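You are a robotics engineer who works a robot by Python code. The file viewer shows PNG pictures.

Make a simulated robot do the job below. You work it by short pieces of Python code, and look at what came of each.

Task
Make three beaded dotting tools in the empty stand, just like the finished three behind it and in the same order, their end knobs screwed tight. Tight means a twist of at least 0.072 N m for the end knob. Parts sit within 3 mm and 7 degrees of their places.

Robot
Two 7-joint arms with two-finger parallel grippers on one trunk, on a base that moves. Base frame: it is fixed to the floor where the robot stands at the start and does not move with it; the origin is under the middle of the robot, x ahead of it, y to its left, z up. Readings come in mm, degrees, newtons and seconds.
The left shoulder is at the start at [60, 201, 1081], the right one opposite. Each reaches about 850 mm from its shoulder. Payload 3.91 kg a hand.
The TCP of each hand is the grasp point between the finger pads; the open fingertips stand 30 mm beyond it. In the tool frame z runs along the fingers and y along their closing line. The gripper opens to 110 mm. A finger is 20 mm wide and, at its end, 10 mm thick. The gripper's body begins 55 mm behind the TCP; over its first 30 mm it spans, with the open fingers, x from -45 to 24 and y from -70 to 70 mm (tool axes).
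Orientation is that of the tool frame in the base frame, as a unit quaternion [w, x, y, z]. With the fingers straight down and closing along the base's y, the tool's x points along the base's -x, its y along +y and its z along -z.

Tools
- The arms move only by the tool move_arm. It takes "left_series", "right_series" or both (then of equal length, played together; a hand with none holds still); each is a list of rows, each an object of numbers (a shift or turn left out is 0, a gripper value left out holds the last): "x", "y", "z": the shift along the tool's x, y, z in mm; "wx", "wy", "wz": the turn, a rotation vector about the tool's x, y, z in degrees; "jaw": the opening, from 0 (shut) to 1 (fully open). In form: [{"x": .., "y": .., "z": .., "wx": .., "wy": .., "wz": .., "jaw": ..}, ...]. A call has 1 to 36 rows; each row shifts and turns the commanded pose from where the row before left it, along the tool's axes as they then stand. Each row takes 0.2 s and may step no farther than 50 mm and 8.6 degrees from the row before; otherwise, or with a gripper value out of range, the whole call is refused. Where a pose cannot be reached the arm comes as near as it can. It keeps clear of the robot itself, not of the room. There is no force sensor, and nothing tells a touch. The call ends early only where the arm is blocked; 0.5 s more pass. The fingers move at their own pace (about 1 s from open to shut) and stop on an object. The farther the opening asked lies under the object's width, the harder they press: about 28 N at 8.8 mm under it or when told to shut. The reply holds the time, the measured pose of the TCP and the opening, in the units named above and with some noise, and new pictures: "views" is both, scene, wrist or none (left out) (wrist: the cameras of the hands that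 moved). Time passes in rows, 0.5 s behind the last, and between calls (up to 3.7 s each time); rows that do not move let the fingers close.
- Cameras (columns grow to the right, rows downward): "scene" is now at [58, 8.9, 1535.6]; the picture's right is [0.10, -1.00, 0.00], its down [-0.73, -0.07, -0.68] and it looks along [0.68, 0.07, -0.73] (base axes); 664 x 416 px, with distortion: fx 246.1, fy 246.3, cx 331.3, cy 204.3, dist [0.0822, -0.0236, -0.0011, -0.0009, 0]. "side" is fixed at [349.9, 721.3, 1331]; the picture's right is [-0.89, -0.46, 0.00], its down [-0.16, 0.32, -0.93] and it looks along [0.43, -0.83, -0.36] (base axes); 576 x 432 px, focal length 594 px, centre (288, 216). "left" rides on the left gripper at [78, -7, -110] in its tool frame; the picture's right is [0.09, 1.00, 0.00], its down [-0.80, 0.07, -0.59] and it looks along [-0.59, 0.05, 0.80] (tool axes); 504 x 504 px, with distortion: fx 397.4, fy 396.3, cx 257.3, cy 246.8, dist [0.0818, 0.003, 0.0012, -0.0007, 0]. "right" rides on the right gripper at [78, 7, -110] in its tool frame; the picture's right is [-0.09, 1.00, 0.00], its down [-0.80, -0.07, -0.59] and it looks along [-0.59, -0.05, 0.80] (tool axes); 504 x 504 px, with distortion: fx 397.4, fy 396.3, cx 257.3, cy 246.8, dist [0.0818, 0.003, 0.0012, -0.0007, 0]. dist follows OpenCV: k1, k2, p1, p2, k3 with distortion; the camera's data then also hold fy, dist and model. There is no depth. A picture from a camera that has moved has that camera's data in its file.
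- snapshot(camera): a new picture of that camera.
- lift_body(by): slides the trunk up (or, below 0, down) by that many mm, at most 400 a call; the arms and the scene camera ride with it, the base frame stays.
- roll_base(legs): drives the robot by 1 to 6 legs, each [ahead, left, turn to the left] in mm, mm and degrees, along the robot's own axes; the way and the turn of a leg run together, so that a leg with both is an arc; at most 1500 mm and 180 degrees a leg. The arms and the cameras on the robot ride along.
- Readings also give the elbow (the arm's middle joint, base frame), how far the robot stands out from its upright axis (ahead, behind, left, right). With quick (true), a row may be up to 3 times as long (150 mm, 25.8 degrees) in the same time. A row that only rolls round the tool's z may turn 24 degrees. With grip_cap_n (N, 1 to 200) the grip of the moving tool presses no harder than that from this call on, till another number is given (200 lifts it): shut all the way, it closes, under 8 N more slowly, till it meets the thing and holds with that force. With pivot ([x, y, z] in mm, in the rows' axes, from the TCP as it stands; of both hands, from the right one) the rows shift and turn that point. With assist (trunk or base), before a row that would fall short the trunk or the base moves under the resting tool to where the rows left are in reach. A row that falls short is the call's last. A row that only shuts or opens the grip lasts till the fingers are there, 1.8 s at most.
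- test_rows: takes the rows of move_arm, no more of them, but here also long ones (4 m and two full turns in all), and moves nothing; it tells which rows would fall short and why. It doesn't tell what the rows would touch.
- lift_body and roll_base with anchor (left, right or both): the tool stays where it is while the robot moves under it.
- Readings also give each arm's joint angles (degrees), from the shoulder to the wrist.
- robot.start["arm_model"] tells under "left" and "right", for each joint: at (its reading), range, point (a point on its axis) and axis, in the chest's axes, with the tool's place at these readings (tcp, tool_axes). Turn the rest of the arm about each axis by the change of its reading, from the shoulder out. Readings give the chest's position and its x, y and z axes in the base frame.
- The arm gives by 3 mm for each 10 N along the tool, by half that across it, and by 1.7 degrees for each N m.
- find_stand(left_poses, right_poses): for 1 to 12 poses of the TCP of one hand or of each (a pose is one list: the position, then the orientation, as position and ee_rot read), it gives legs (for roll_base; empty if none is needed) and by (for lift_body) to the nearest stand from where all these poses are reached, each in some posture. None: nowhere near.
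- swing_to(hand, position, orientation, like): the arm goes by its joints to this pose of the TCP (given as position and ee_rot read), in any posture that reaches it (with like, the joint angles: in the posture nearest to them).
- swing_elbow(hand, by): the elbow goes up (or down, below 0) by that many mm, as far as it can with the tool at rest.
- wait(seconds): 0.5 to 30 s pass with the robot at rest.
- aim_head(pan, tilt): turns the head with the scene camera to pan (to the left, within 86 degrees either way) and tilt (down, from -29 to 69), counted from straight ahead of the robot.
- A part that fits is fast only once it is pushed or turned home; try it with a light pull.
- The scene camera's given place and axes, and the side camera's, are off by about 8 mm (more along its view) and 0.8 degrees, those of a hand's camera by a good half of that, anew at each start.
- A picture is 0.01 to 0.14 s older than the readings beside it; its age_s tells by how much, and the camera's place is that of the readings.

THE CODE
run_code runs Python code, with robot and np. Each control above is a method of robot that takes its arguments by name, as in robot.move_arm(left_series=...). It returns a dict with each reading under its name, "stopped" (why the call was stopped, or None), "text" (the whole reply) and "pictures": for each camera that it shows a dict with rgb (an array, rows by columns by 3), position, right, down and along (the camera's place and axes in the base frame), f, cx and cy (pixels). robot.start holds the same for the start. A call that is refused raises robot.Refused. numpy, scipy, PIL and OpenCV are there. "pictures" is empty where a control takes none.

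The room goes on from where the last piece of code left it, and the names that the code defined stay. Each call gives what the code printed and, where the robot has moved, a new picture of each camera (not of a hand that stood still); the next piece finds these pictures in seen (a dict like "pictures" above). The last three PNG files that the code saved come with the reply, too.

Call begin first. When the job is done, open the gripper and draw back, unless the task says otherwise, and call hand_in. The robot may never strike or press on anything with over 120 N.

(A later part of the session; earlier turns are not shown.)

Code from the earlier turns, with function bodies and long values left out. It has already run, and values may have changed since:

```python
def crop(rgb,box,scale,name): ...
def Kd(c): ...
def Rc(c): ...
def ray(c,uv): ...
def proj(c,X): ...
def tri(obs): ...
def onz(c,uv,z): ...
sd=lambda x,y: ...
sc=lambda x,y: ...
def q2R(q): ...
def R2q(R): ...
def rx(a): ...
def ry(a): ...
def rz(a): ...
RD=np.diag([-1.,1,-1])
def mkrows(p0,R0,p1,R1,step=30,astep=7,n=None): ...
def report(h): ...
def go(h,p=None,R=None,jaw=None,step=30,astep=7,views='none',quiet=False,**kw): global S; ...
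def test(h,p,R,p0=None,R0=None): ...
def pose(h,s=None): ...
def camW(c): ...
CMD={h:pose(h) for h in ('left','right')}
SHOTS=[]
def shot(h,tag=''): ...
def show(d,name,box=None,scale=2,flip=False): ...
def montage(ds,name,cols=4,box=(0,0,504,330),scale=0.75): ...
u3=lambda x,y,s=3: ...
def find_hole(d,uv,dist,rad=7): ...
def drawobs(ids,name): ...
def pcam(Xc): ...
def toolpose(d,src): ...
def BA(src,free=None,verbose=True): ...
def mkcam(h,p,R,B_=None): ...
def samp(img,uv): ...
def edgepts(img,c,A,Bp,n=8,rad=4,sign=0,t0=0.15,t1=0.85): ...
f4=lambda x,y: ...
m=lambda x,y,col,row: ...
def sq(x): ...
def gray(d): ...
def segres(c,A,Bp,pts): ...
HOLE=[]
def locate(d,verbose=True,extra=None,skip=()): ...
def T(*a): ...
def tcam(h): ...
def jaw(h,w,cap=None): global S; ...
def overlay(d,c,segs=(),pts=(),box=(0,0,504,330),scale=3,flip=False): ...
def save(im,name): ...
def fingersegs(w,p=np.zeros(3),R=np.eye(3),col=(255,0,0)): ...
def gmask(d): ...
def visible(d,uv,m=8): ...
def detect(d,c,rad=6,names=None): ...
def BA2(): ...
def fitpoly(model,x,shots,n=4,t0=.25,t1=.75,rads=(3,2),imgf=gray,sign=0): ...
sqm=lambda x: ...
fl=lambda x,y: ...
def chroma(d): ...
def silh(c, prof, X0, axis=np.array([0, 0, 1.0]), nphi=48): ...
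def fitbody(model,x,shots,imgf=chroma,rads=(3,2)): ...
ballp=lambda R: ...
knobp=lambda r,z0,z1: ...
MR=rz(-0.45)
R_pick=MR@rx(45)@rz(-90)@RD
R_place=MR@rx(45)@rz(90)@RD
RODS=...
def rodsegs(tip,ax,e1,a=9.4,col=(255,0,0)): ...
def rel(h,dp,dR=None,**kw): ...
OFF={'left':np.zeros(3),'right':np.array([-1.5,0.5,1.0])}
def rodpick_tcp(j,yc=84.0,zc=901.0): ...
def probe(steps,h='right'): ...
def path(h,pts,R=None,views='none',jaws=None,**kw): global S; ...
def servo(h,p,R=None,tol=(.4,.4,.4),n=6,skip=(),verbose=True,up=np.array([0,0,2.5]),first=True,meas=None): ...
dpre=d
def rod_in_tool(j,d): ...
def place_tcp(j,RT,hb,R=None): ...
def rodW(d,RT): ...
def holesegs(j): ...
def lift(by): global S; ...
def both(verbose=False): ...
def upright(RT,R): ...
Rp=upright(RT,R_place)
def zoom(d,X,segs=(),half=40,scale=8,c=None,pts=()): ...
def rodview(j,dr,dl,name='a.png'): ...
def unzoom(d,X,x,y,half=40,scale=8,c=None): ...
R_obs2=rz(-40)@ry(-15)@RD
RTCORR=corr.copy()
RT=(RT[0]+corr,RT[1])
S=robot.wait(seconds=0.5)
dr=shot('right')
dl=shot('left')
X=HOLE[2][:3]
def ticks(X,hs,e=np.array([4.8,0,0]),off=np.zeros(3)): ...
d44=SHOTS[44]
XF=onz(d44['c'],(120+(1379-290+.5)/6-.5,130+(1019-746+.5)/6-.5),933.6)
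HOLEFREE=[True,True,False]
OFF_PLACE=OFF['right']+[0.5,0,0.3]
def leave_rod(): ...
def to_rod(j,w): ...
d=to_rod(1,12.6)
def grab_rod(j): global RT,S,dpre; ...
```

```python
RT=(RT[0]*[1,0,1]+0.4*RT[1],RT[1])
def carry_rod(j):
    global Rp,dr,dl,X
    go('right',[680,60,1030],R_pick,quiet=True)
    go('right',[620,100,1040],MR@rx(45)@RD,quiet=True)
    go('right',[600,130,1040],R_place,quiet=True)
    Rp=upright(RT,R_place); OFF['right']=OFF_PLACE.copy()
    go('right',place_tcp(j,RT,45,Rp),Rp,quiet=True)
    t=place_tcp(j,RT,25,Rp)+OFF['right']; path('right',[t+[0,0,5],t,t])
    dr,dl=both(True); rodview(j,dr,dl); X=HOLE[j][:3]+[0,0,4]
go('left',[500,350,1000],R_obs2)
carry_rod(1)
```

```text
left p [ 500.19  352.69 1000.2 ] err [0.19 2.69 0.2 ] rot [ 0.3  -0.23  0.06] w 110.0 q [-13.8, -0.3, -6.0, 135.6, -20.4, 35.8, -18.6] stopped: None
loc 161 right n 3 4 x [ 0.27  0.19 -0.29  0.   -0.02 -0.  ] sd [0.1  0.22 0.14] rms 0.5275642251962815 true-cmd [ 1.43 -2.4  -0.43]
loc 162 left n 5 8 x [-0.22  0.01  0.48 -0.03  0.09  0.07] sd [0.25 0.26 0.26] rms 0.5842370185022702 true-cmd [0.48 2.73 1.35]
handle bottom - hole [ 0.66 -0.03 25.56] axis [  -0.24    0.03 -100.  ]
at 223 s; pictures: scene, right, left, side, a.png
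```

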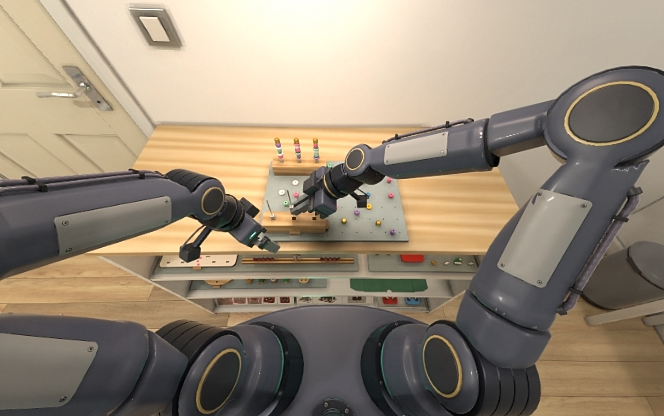

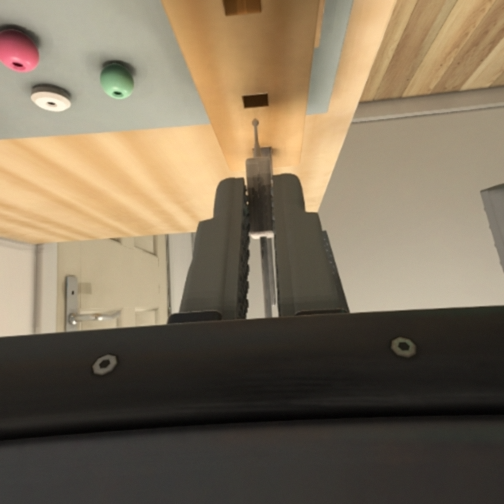

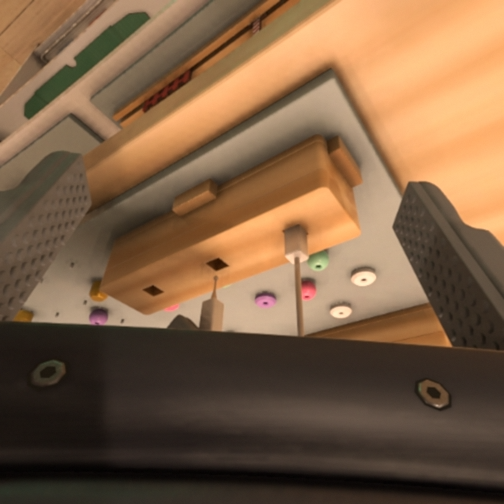

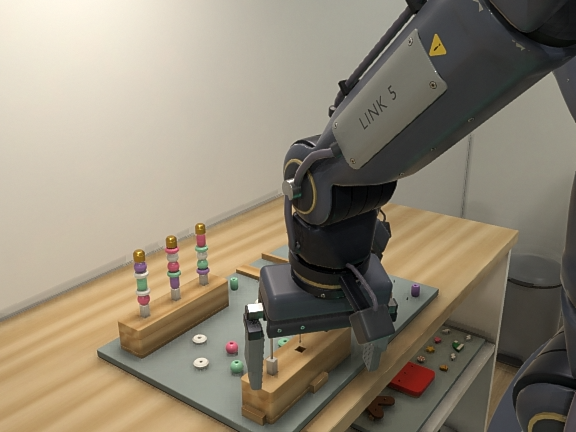

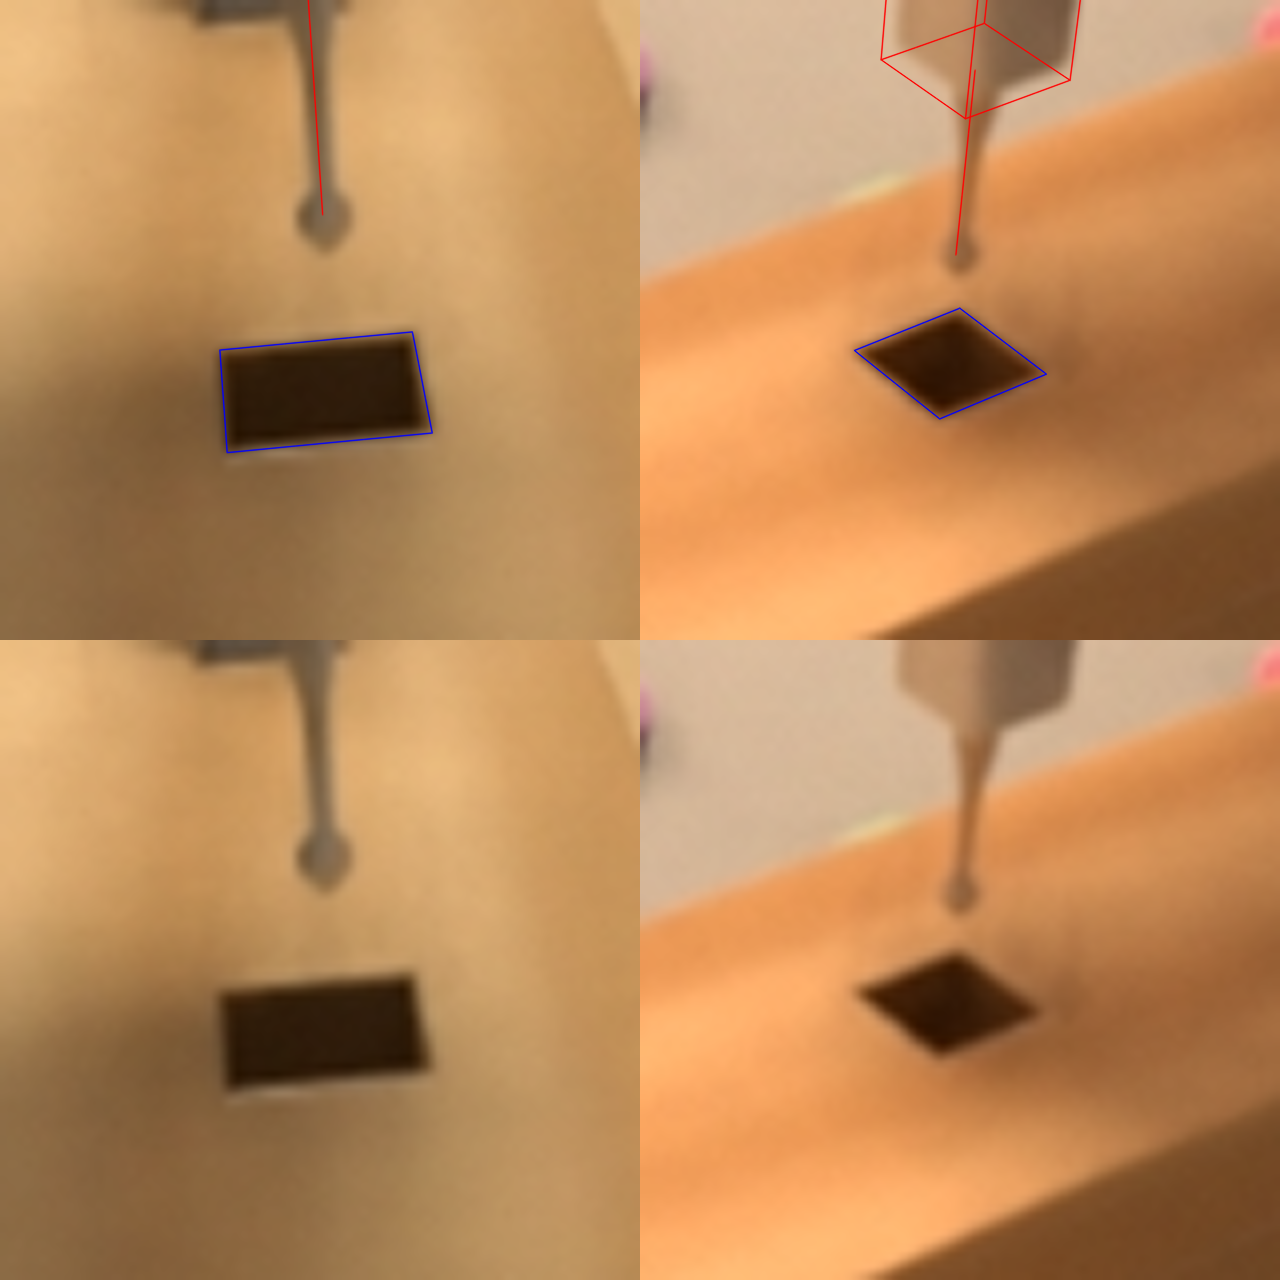

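```python
def fix_rod(a,b):
    global RT
    Xb,e=tri([(dr['c'],unzoom(dr,X,*a)),(dl['c'],unzoom(dl,X,b[0]-640,b[1]))])
    t,u,_=rodW(dr,RT); print('corr',Xb-(t+116*u),e)
    RT=(RT[0]+0.8*dr['true'][1].T@(Xb-(t+116*u)),RT[1])
def rod_down(j,hb,n=4):
    global dr,dl
    sk=('h%d'%j,); t=place_tcp(j,RT,hb,Rp)
    path('right',[t+OFF['right']+[0,0,k] for k in (10,4,0,0)])
    dr=servo('right',t,tol=(.35,.45,1.0),first=False,skip=sk,n=n); dl=shot('left');locate(dl,skip=sk); rodview(j,dr,dl)
fix_rod((324,218),(960,255))
OFF['right']=0.5*(OFF['right']+dr['cmd'][0]-dr['true'][0])
rod_down(1,2.2)
```

```text
corr [-0.01 -0.37 -0.08] [np.float64(0.0928222510596358), np.float64(0.09282225105929243)]
 servo 163 err [-0.58  0.72  0.13] rot [-0.07  0.19 -0.09] sd [0.09 0.29 0.19]
 servo 164 err [ 0.87 -1.28  0.07] rot [-0.06  0.16 -0.06] sd [0.07 0.28 0.17]
 servo 165 err [ 1.08 -0.84  0.26] rot [-0.05  0.16 -0.05] sd [0.07 0.27 0.17]
 servo 166 err [ 1.11 -0.36  0.16] rot [-0.07  0.17 -0.04] sd [0.07 0.26 0.17]
 servo 167 err [-0.17 -0.1   0.35] rot [-0.07  0.15 -0.08] sd [0.07 0.23 0.15]
loc 168 left n 6 4 x [-0.05  0.04  0.23 -0.08  0.07  0.08] sd [0.29 0.29 0.28] rms 2.6807104027619415 true-cmd [0.59 2.75 1.11]
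handle bottom - hole [0.11 0.05 1.82] axis [  -0.26   -0.13 -100.  ]
at 228 s; pictures: scene, right, side, a.png
```

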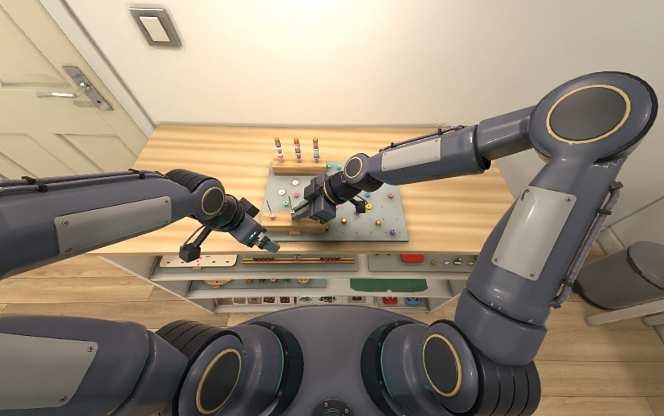

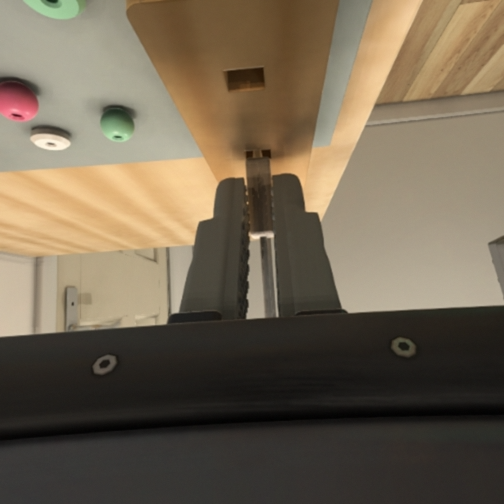

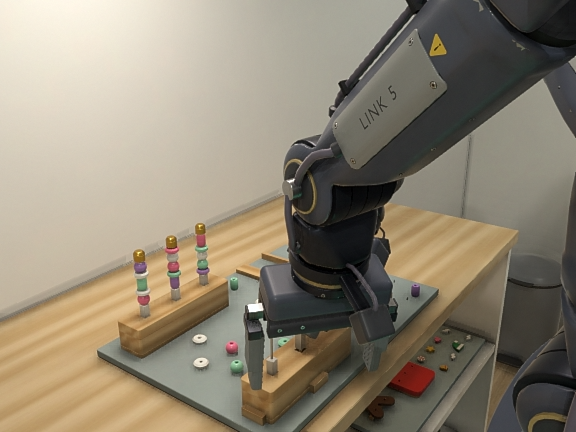

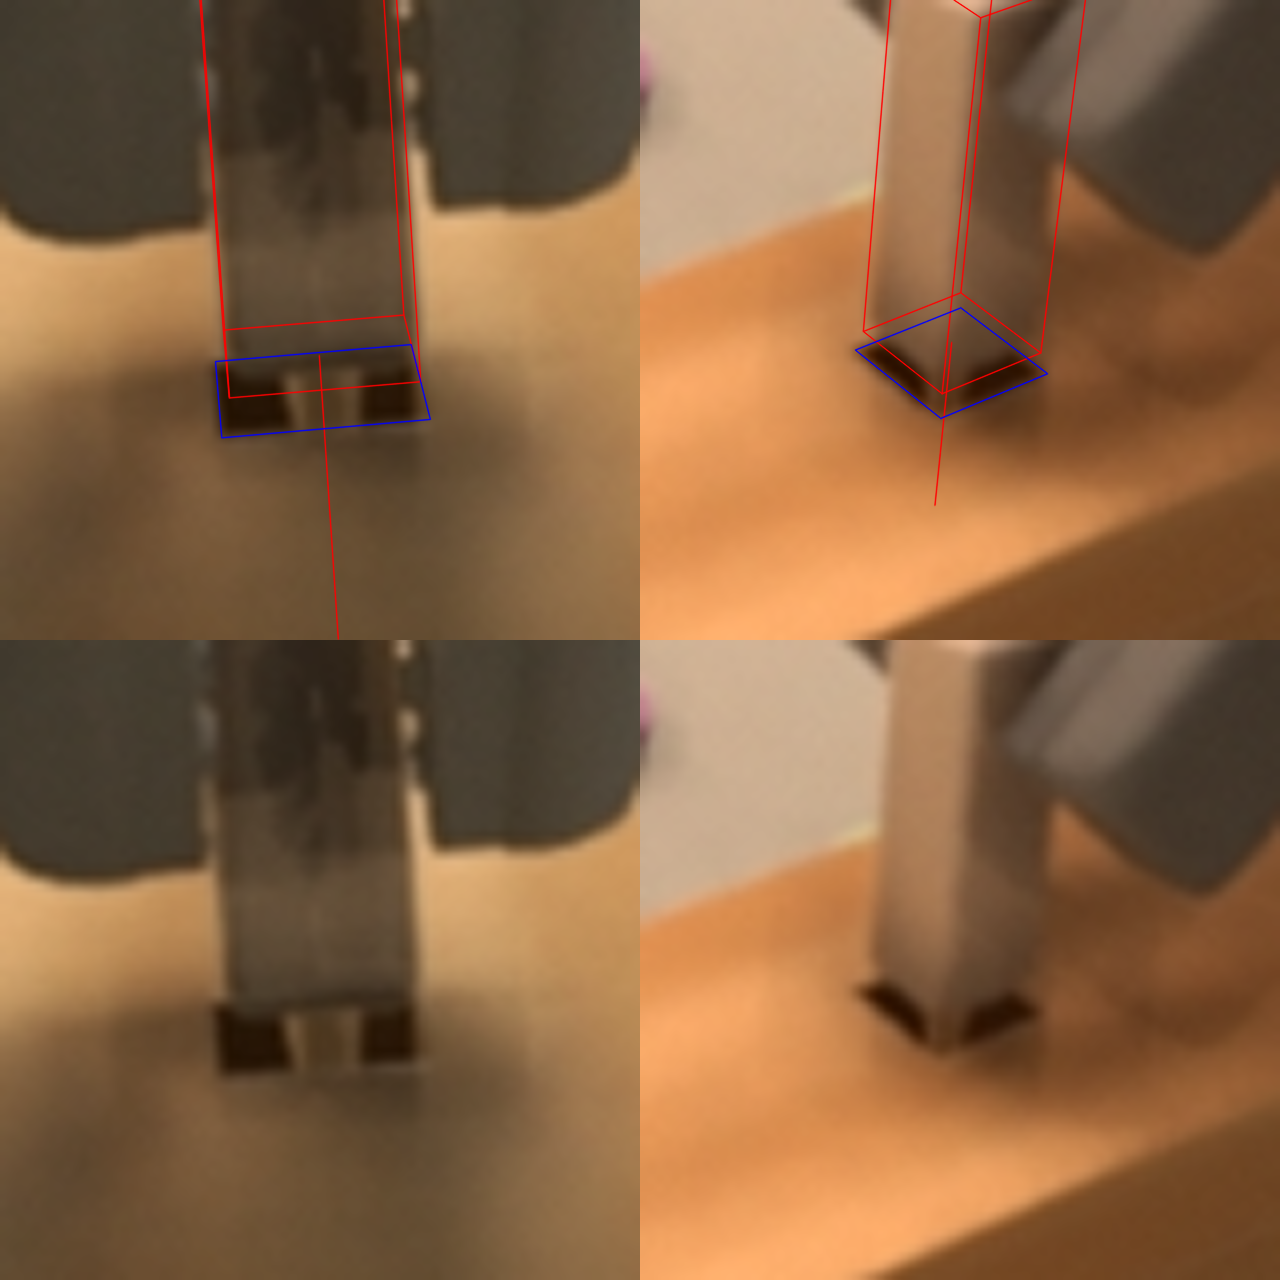

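```python
def rod_push(j,dz):
    global dr,dl
    sk=('h%d'%j,); t=CMD['right'][0].copy()
    path('right',[t+[0,0,-k] for k in np.linspace(0,dz,int(dz)+1)[1:]]+[t+[0,0,-dz]])
    dr=shot('right');dl=shot('left');locate(dr,skip=sk);locate(dl,skip=sk); rodview(j,dr,dl)
rod_push(1,5)
```

```text
loc 169 right n 4 4 x [ 0.37  0.37 -0.64 -0.01  0.05 -0.07] sd [0.06 0.19 0.14] rms 1.4813826576484945 true-cmd [ 0.54 -1.37 -1.2 ]
loc 170 left n 5 4 x [-0.15  0.1   0.34 -0.04  0.08  0.05] sd [0.29 0.26 0.27] rms 0.6415148756859391 true-cmd [0.49 2.81 1.22]
handle bottom - hole [-0.06  0.7  -3.01] axis [  -0.23   -0.01 -100.  ]
at 229 s; pictures: scene, right, side, a.png
```

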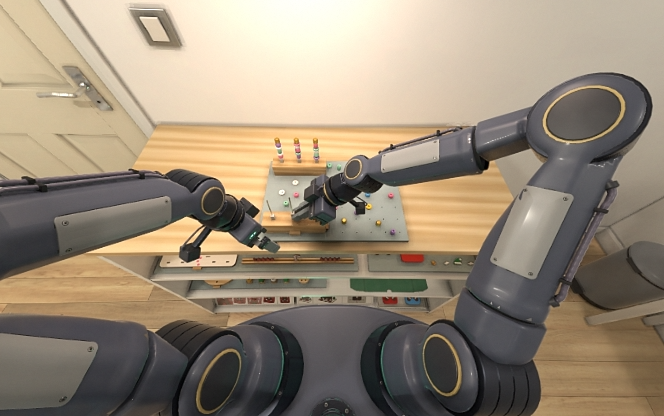

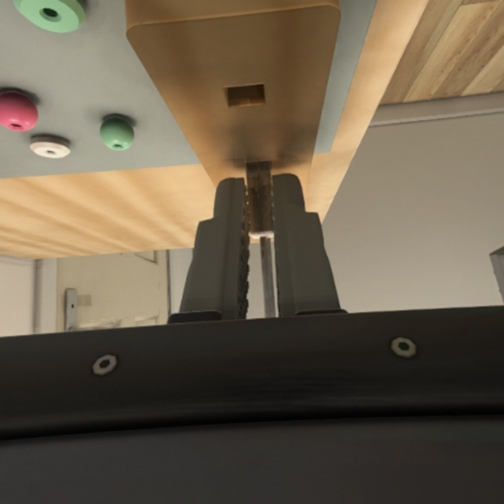

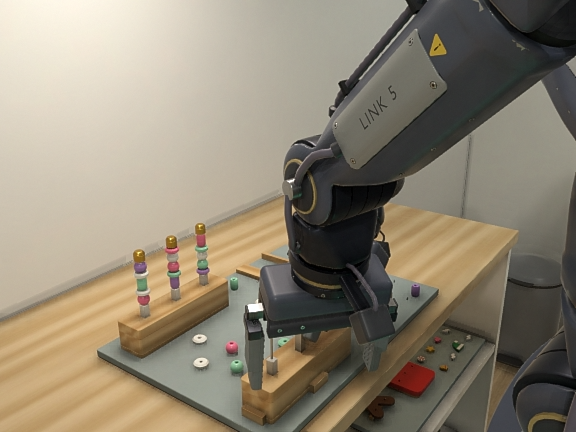

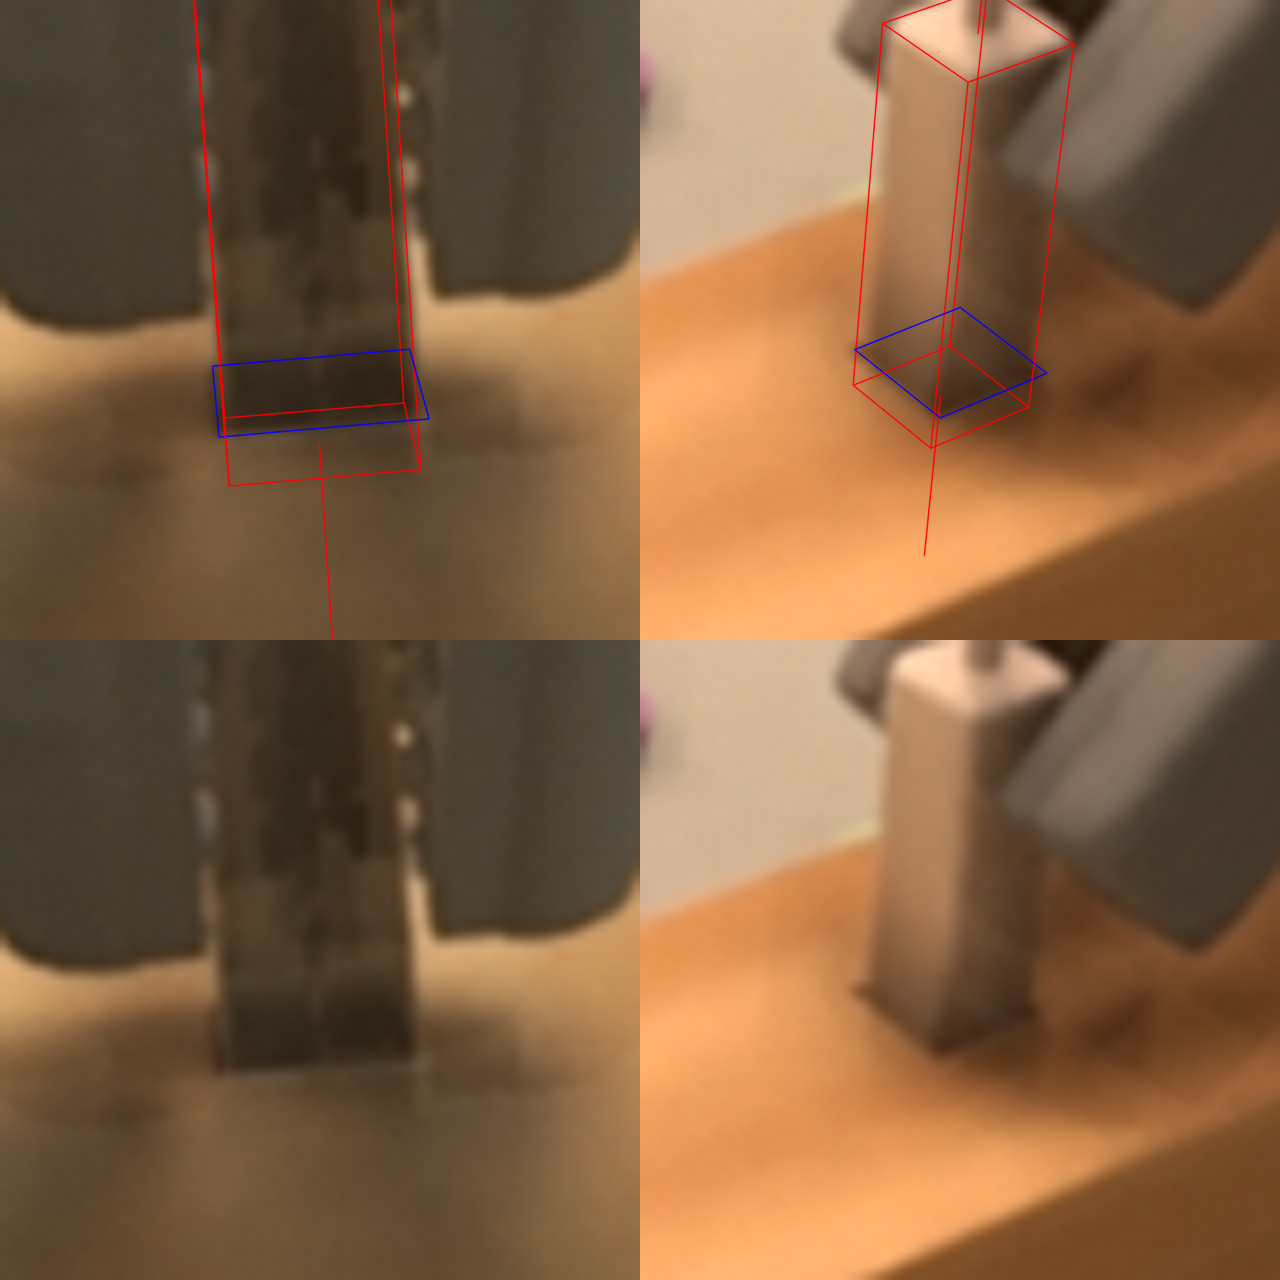

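```python
rod_push(1,5)
def rod_release(j,name='b.png'):
    global S,dr,dl
    print(jaw('right',14)); S=robot.wait(seconds=0.5); sk=('h%d'%j,)
    dr=shot('right');dl=shot('left');locate(dr,skip=sk);locate(dl,skip=sk); X=HOLE[j][:3]
    save(np.hstack([zoom(dr,X+[0,0,15],ticks(X,(0,10,15,20),off=np.array([0,-4.8,0])),half=50,scale=5),zoom(dl,X+[0,0,15],ticks(X,(0,10,15,20),off=np.array([0,4.8,0])),half=50,scale=5)]),name)
    HOLEFREE[j]=False
rod_release(1)
OFF_PLACE=OFF['right'].copy()
leave_rod()
d=to_rod(0,14); grab_rod(0)
```

```text
loc 171 right n 3 4 x [-0.73 -0.18 -0.88 -0.02  0.08 -0.03] sd [0.07 0.17 0.13] rms 1.8146361199507706 true-cmd [ 0.66 -1.46 -1.15]
loc 172 left n 5 4 x [-0.03  0.07  0.29 -0.05  0.08  0.05] sd [0.29 0.26 0.27] rms 0.6449228530020653 true-cmd [0.58 2.78 1.18]
handle bottom - hole [-0.01  0.59 -7.98] axis [  -0.42   -0.08 -100.  ]
14.1
loc 173 right n 3 4 x [-0.62 -0.14 -0.86 -0.03  0.11 -0.04] sd [0.08 0.19 0.15] rms 2.0549488465951065 true-cmd [ 0.72 -1.8  -1.5 ]
loc 174 left n 6 4 x [ 0.08 -0.09  0.22 -0.02  0.08  0.06] sd [0.28 0.24 0.25] rms 2.0607394778776844 true-cmd [0.68 2.65 1.1 ]
 servo 175 err [ 0.39  0.97 -1.21] rot [ 0.17 -0.22 -0.01] sd [0.09 0.08 0.13]
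 servo 176 err [ 0.33 -0.23  0.42] rot [ 0.18 -0.21 -0.03] sd [0.09 0.08 0.13]
 servo 177 err [0.34 0.86 1.02] rot [ 0.24 -0.23 -0.07] sd [0.09 0.08 0.15]
 servo 178 err [ 0.23 -0.36 -0.85] rot [ 0.18 -0.22 -0.04] sd [0.09 0.09 0.15]
 servo 179 err [ 0.32  0.69 -0.15] rot [ 0.27 -0.31 -0.03] sd [0.09 0.09 0.17]
9.4
9.4
(array([-60.8 ,   0.11, -25.08]), array([0.7 , 0.  , 0.71]))
at 249 s; pictures: scene, right, side, b.png, a.png
```

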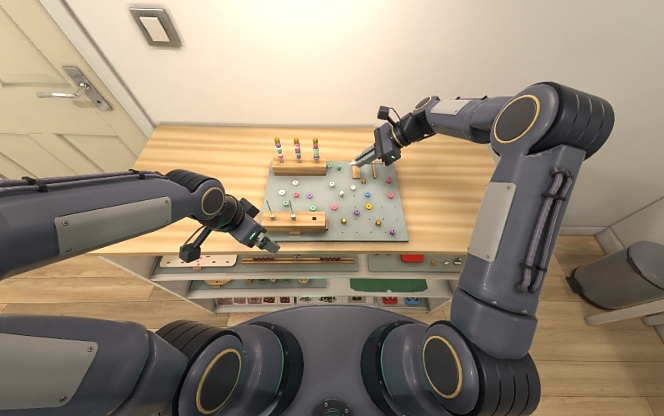

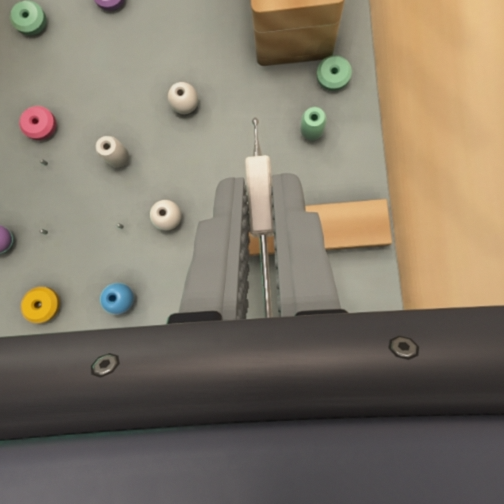

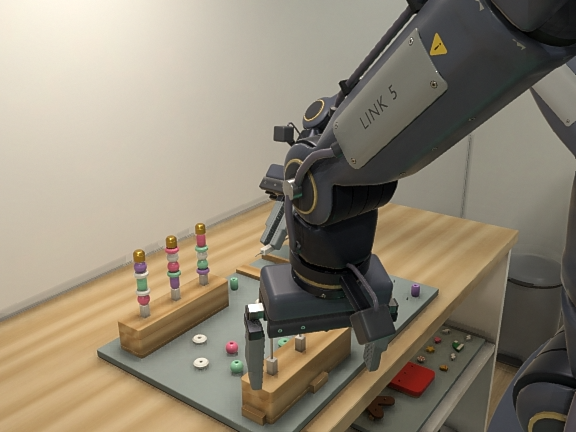

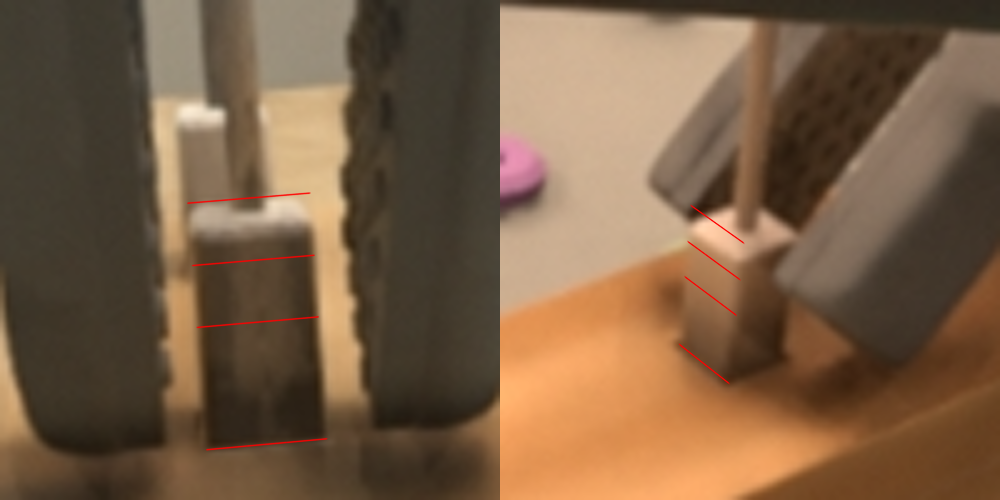

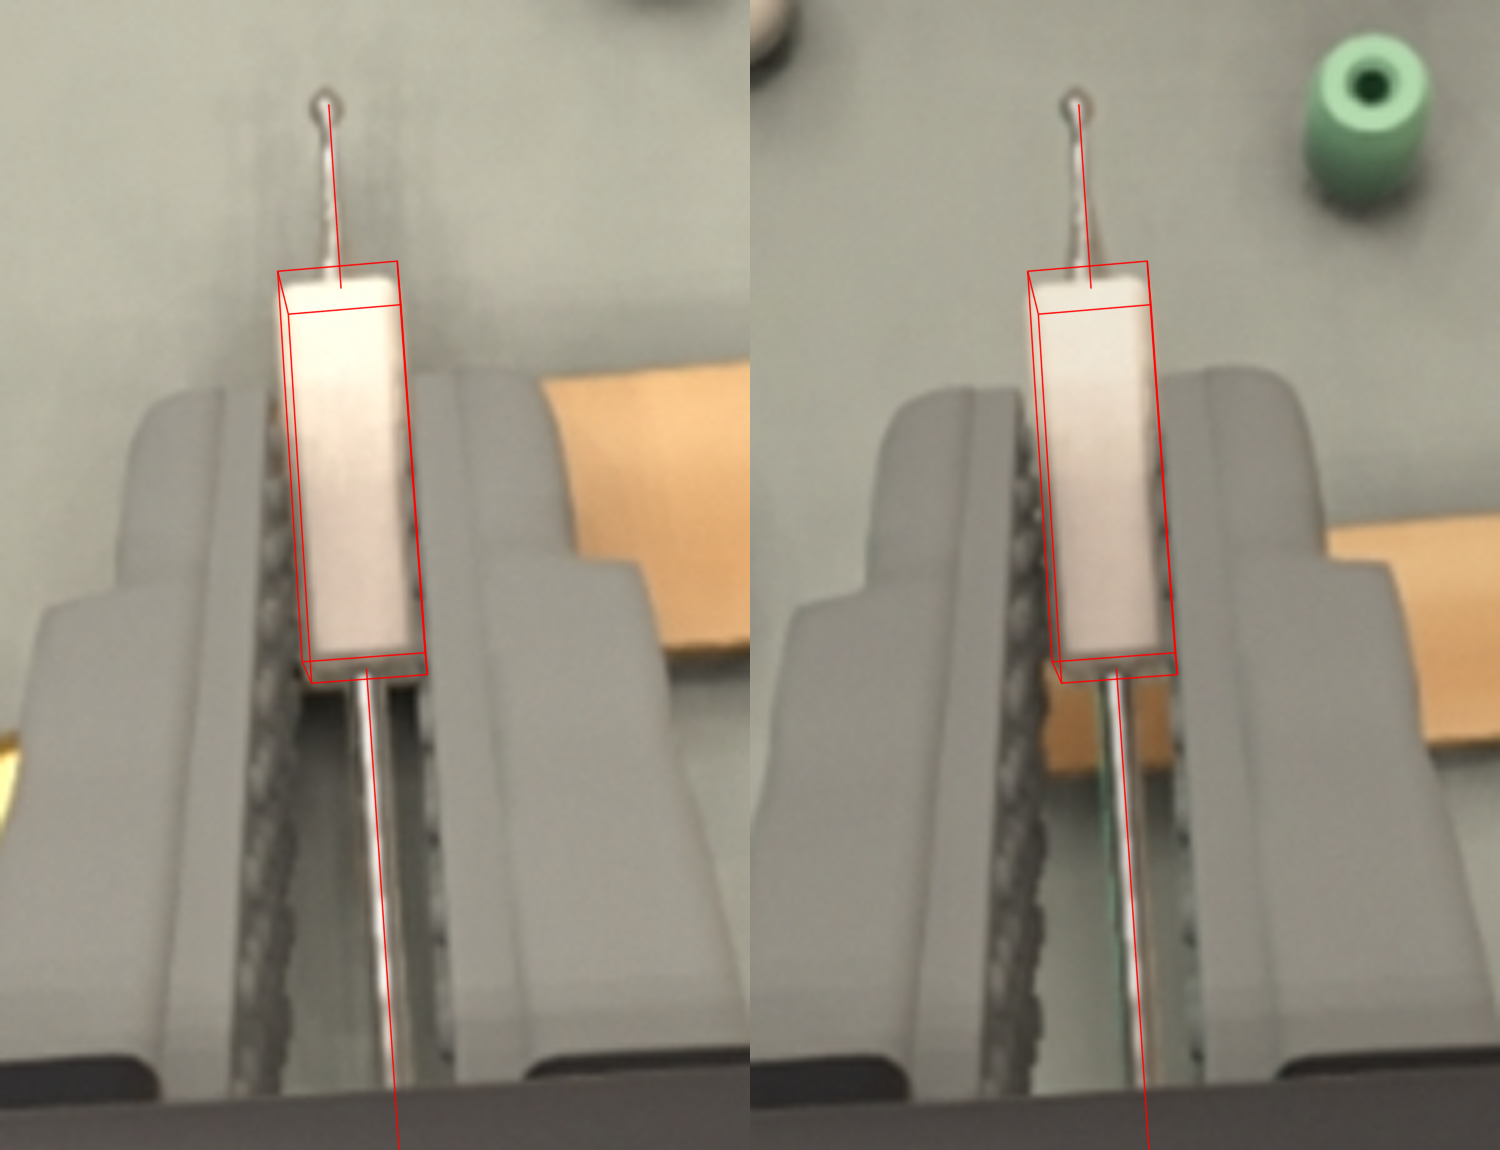

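```python
RT=(RT[0]*[1,0,1]-0.2*RT[1],RT[1])
go('left',[495,305,1002],R_obs2)
carry_rod(0)
```

```text
left p [ 497.33  304.85 1002.  ] err [ 2.33 -0.15  0.  ] rot [ 0.08 -0.17  0.03] w 110.0 q [-19.7, 3.6, -0.7, 135.8, -23.9, 34.9, -3.9] stopped: None
loc 182 right n 5 4 x [ 0.07 -0.39 -0.59  0.02 -0.02  0.01] sd [0.1  0.22 0.16] rms 0.6866451141399894 true-cmd [ 0.77 -2.05 -1.34]
loc 183 left n 5 4 x [-0.1   0.01  0.23  0.02  0.04  0.03] sd [0.23 0.19 0.22] rms 0.7354707305429425 true-cmd [ 2.16  0.9  -0.01]
handle bottom - hole [ 0.29 -0.36 24.71] axis [  -0.14   -0.28 -100.  ]
at 259 s; pictures: scene, right, left, side, a.png
```

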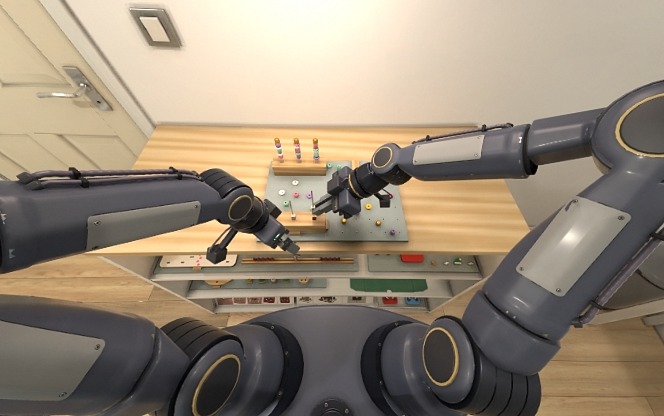

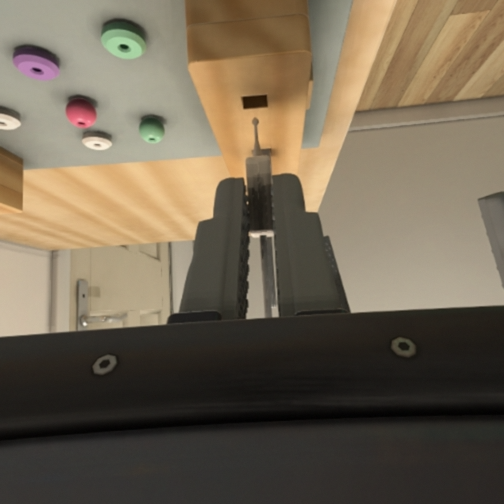

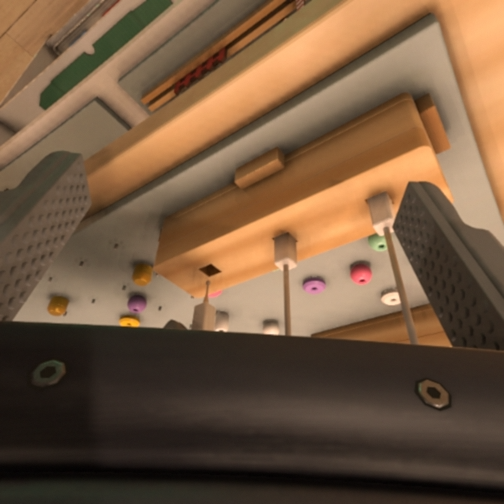

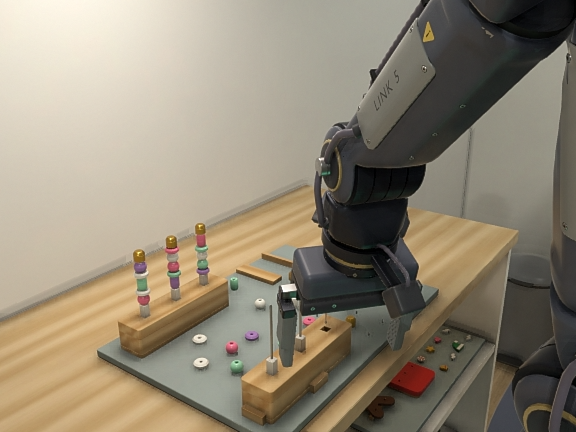

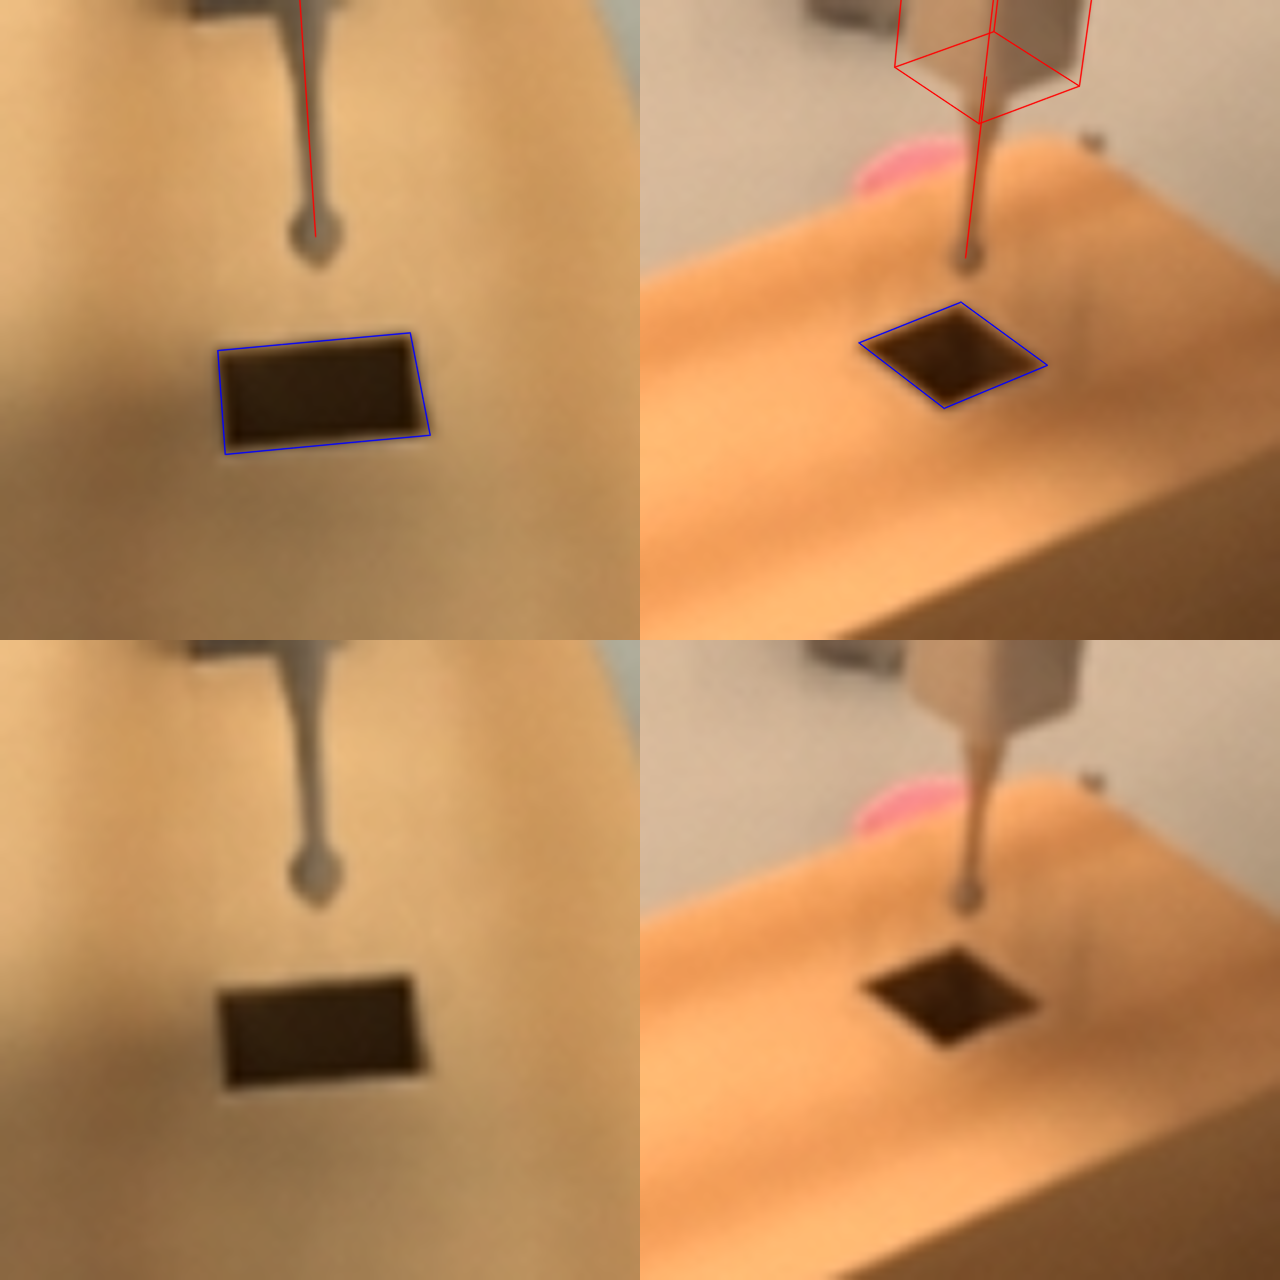

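```python
fix_rod((316,236),(968,257))
OFF['right']=0.5*(OFF['right']+dr['cmd'][0]-dr['true'][0])
rod_down(0,2.2,n=6)
```

```text
corr [-0.02 -0.21  0.07] [np.float64(0.07357964504959262), np.float64(0.07357964504951837)]
 servo 184 err [0.81 0.8  1.2 ] rot [-0.11 -0.03  0.21] sd [0.21 0.39 0.24]
 servo 185 err [ 0.04 -0.15 -0.3 ] rot [-0.2   0.04  0.17] sd [0.21 0.39 0.25]
loc 186 left n 5 0 x [-0.05  0.12 -0.14  0.   -0.01 -0.01] sd [0.27 0.2  0.24] rms 0.5236505766548128 true-cmd [ 2.17  1.01 -0.34]
handle bottom - hole [-0.14  0.01  2.41] axis [  -0.07   -0.36 -100.  ]
at 261 s; pictures: scene, right, side, a.png
```

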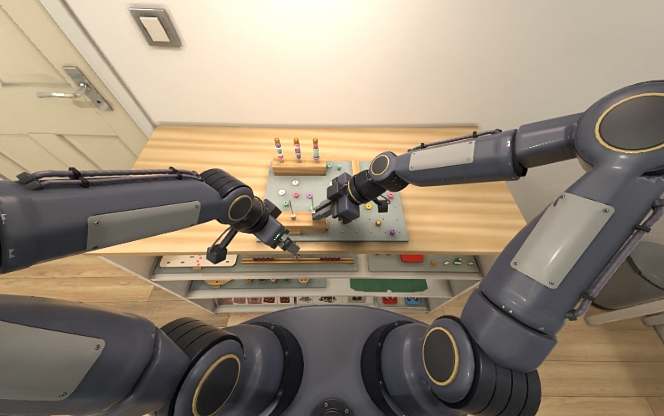

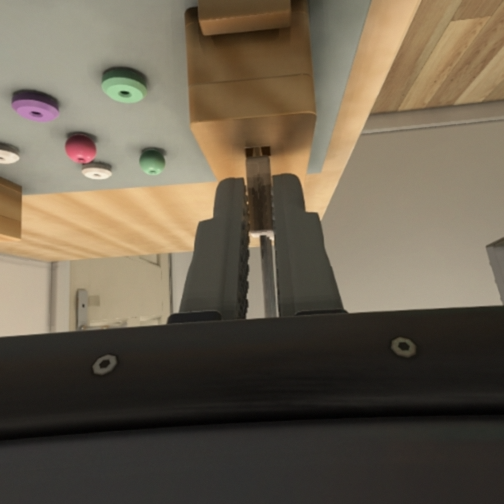

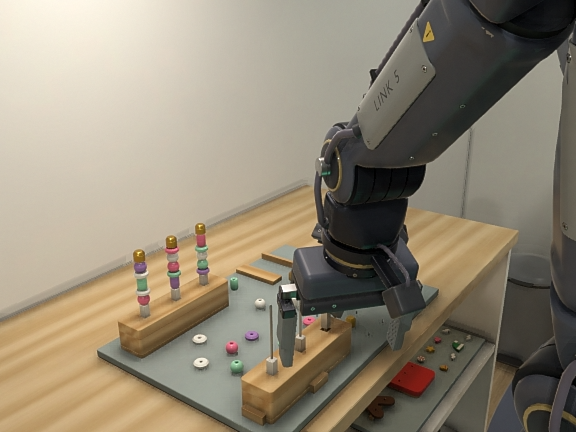

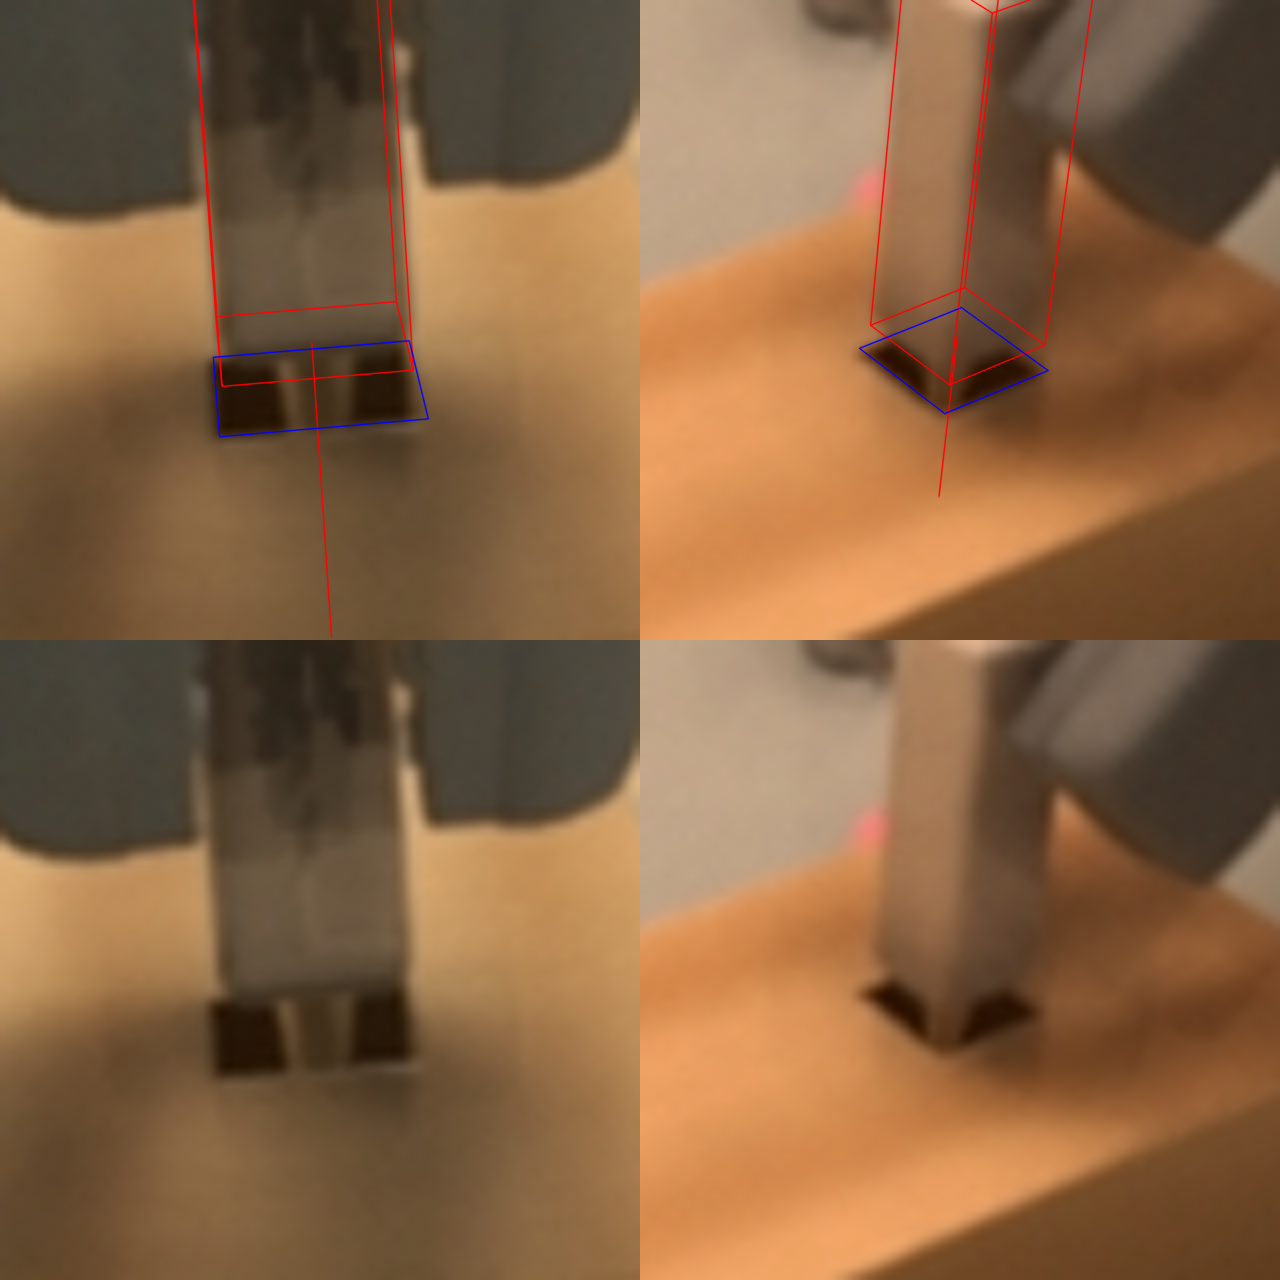

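```python
rod_push(0,6)
```

```text
loc 187 right n 2 0 x [-0.02 -0.4  -0.53 -0.01  0.01 -0.01] sd [0.2  0.39 0.24] rms 0.21436148209375533 true-cmd [-0.48 -3.   -2.04]
loc 188 left n 5 0 x [-0.    0.12 -0.12 -0.   -0.01 -0.01] sd [0.27 0.2  0.24] rms 0.5382068762151354 true-cmd [ 2.16  1.   -0.32]
handle bottom - hole [-0.32 -0.38 -3.48] axis [   0.02   -0.26 -100.  ]
at 263 s; pictures: scene, right, side, a.png
```

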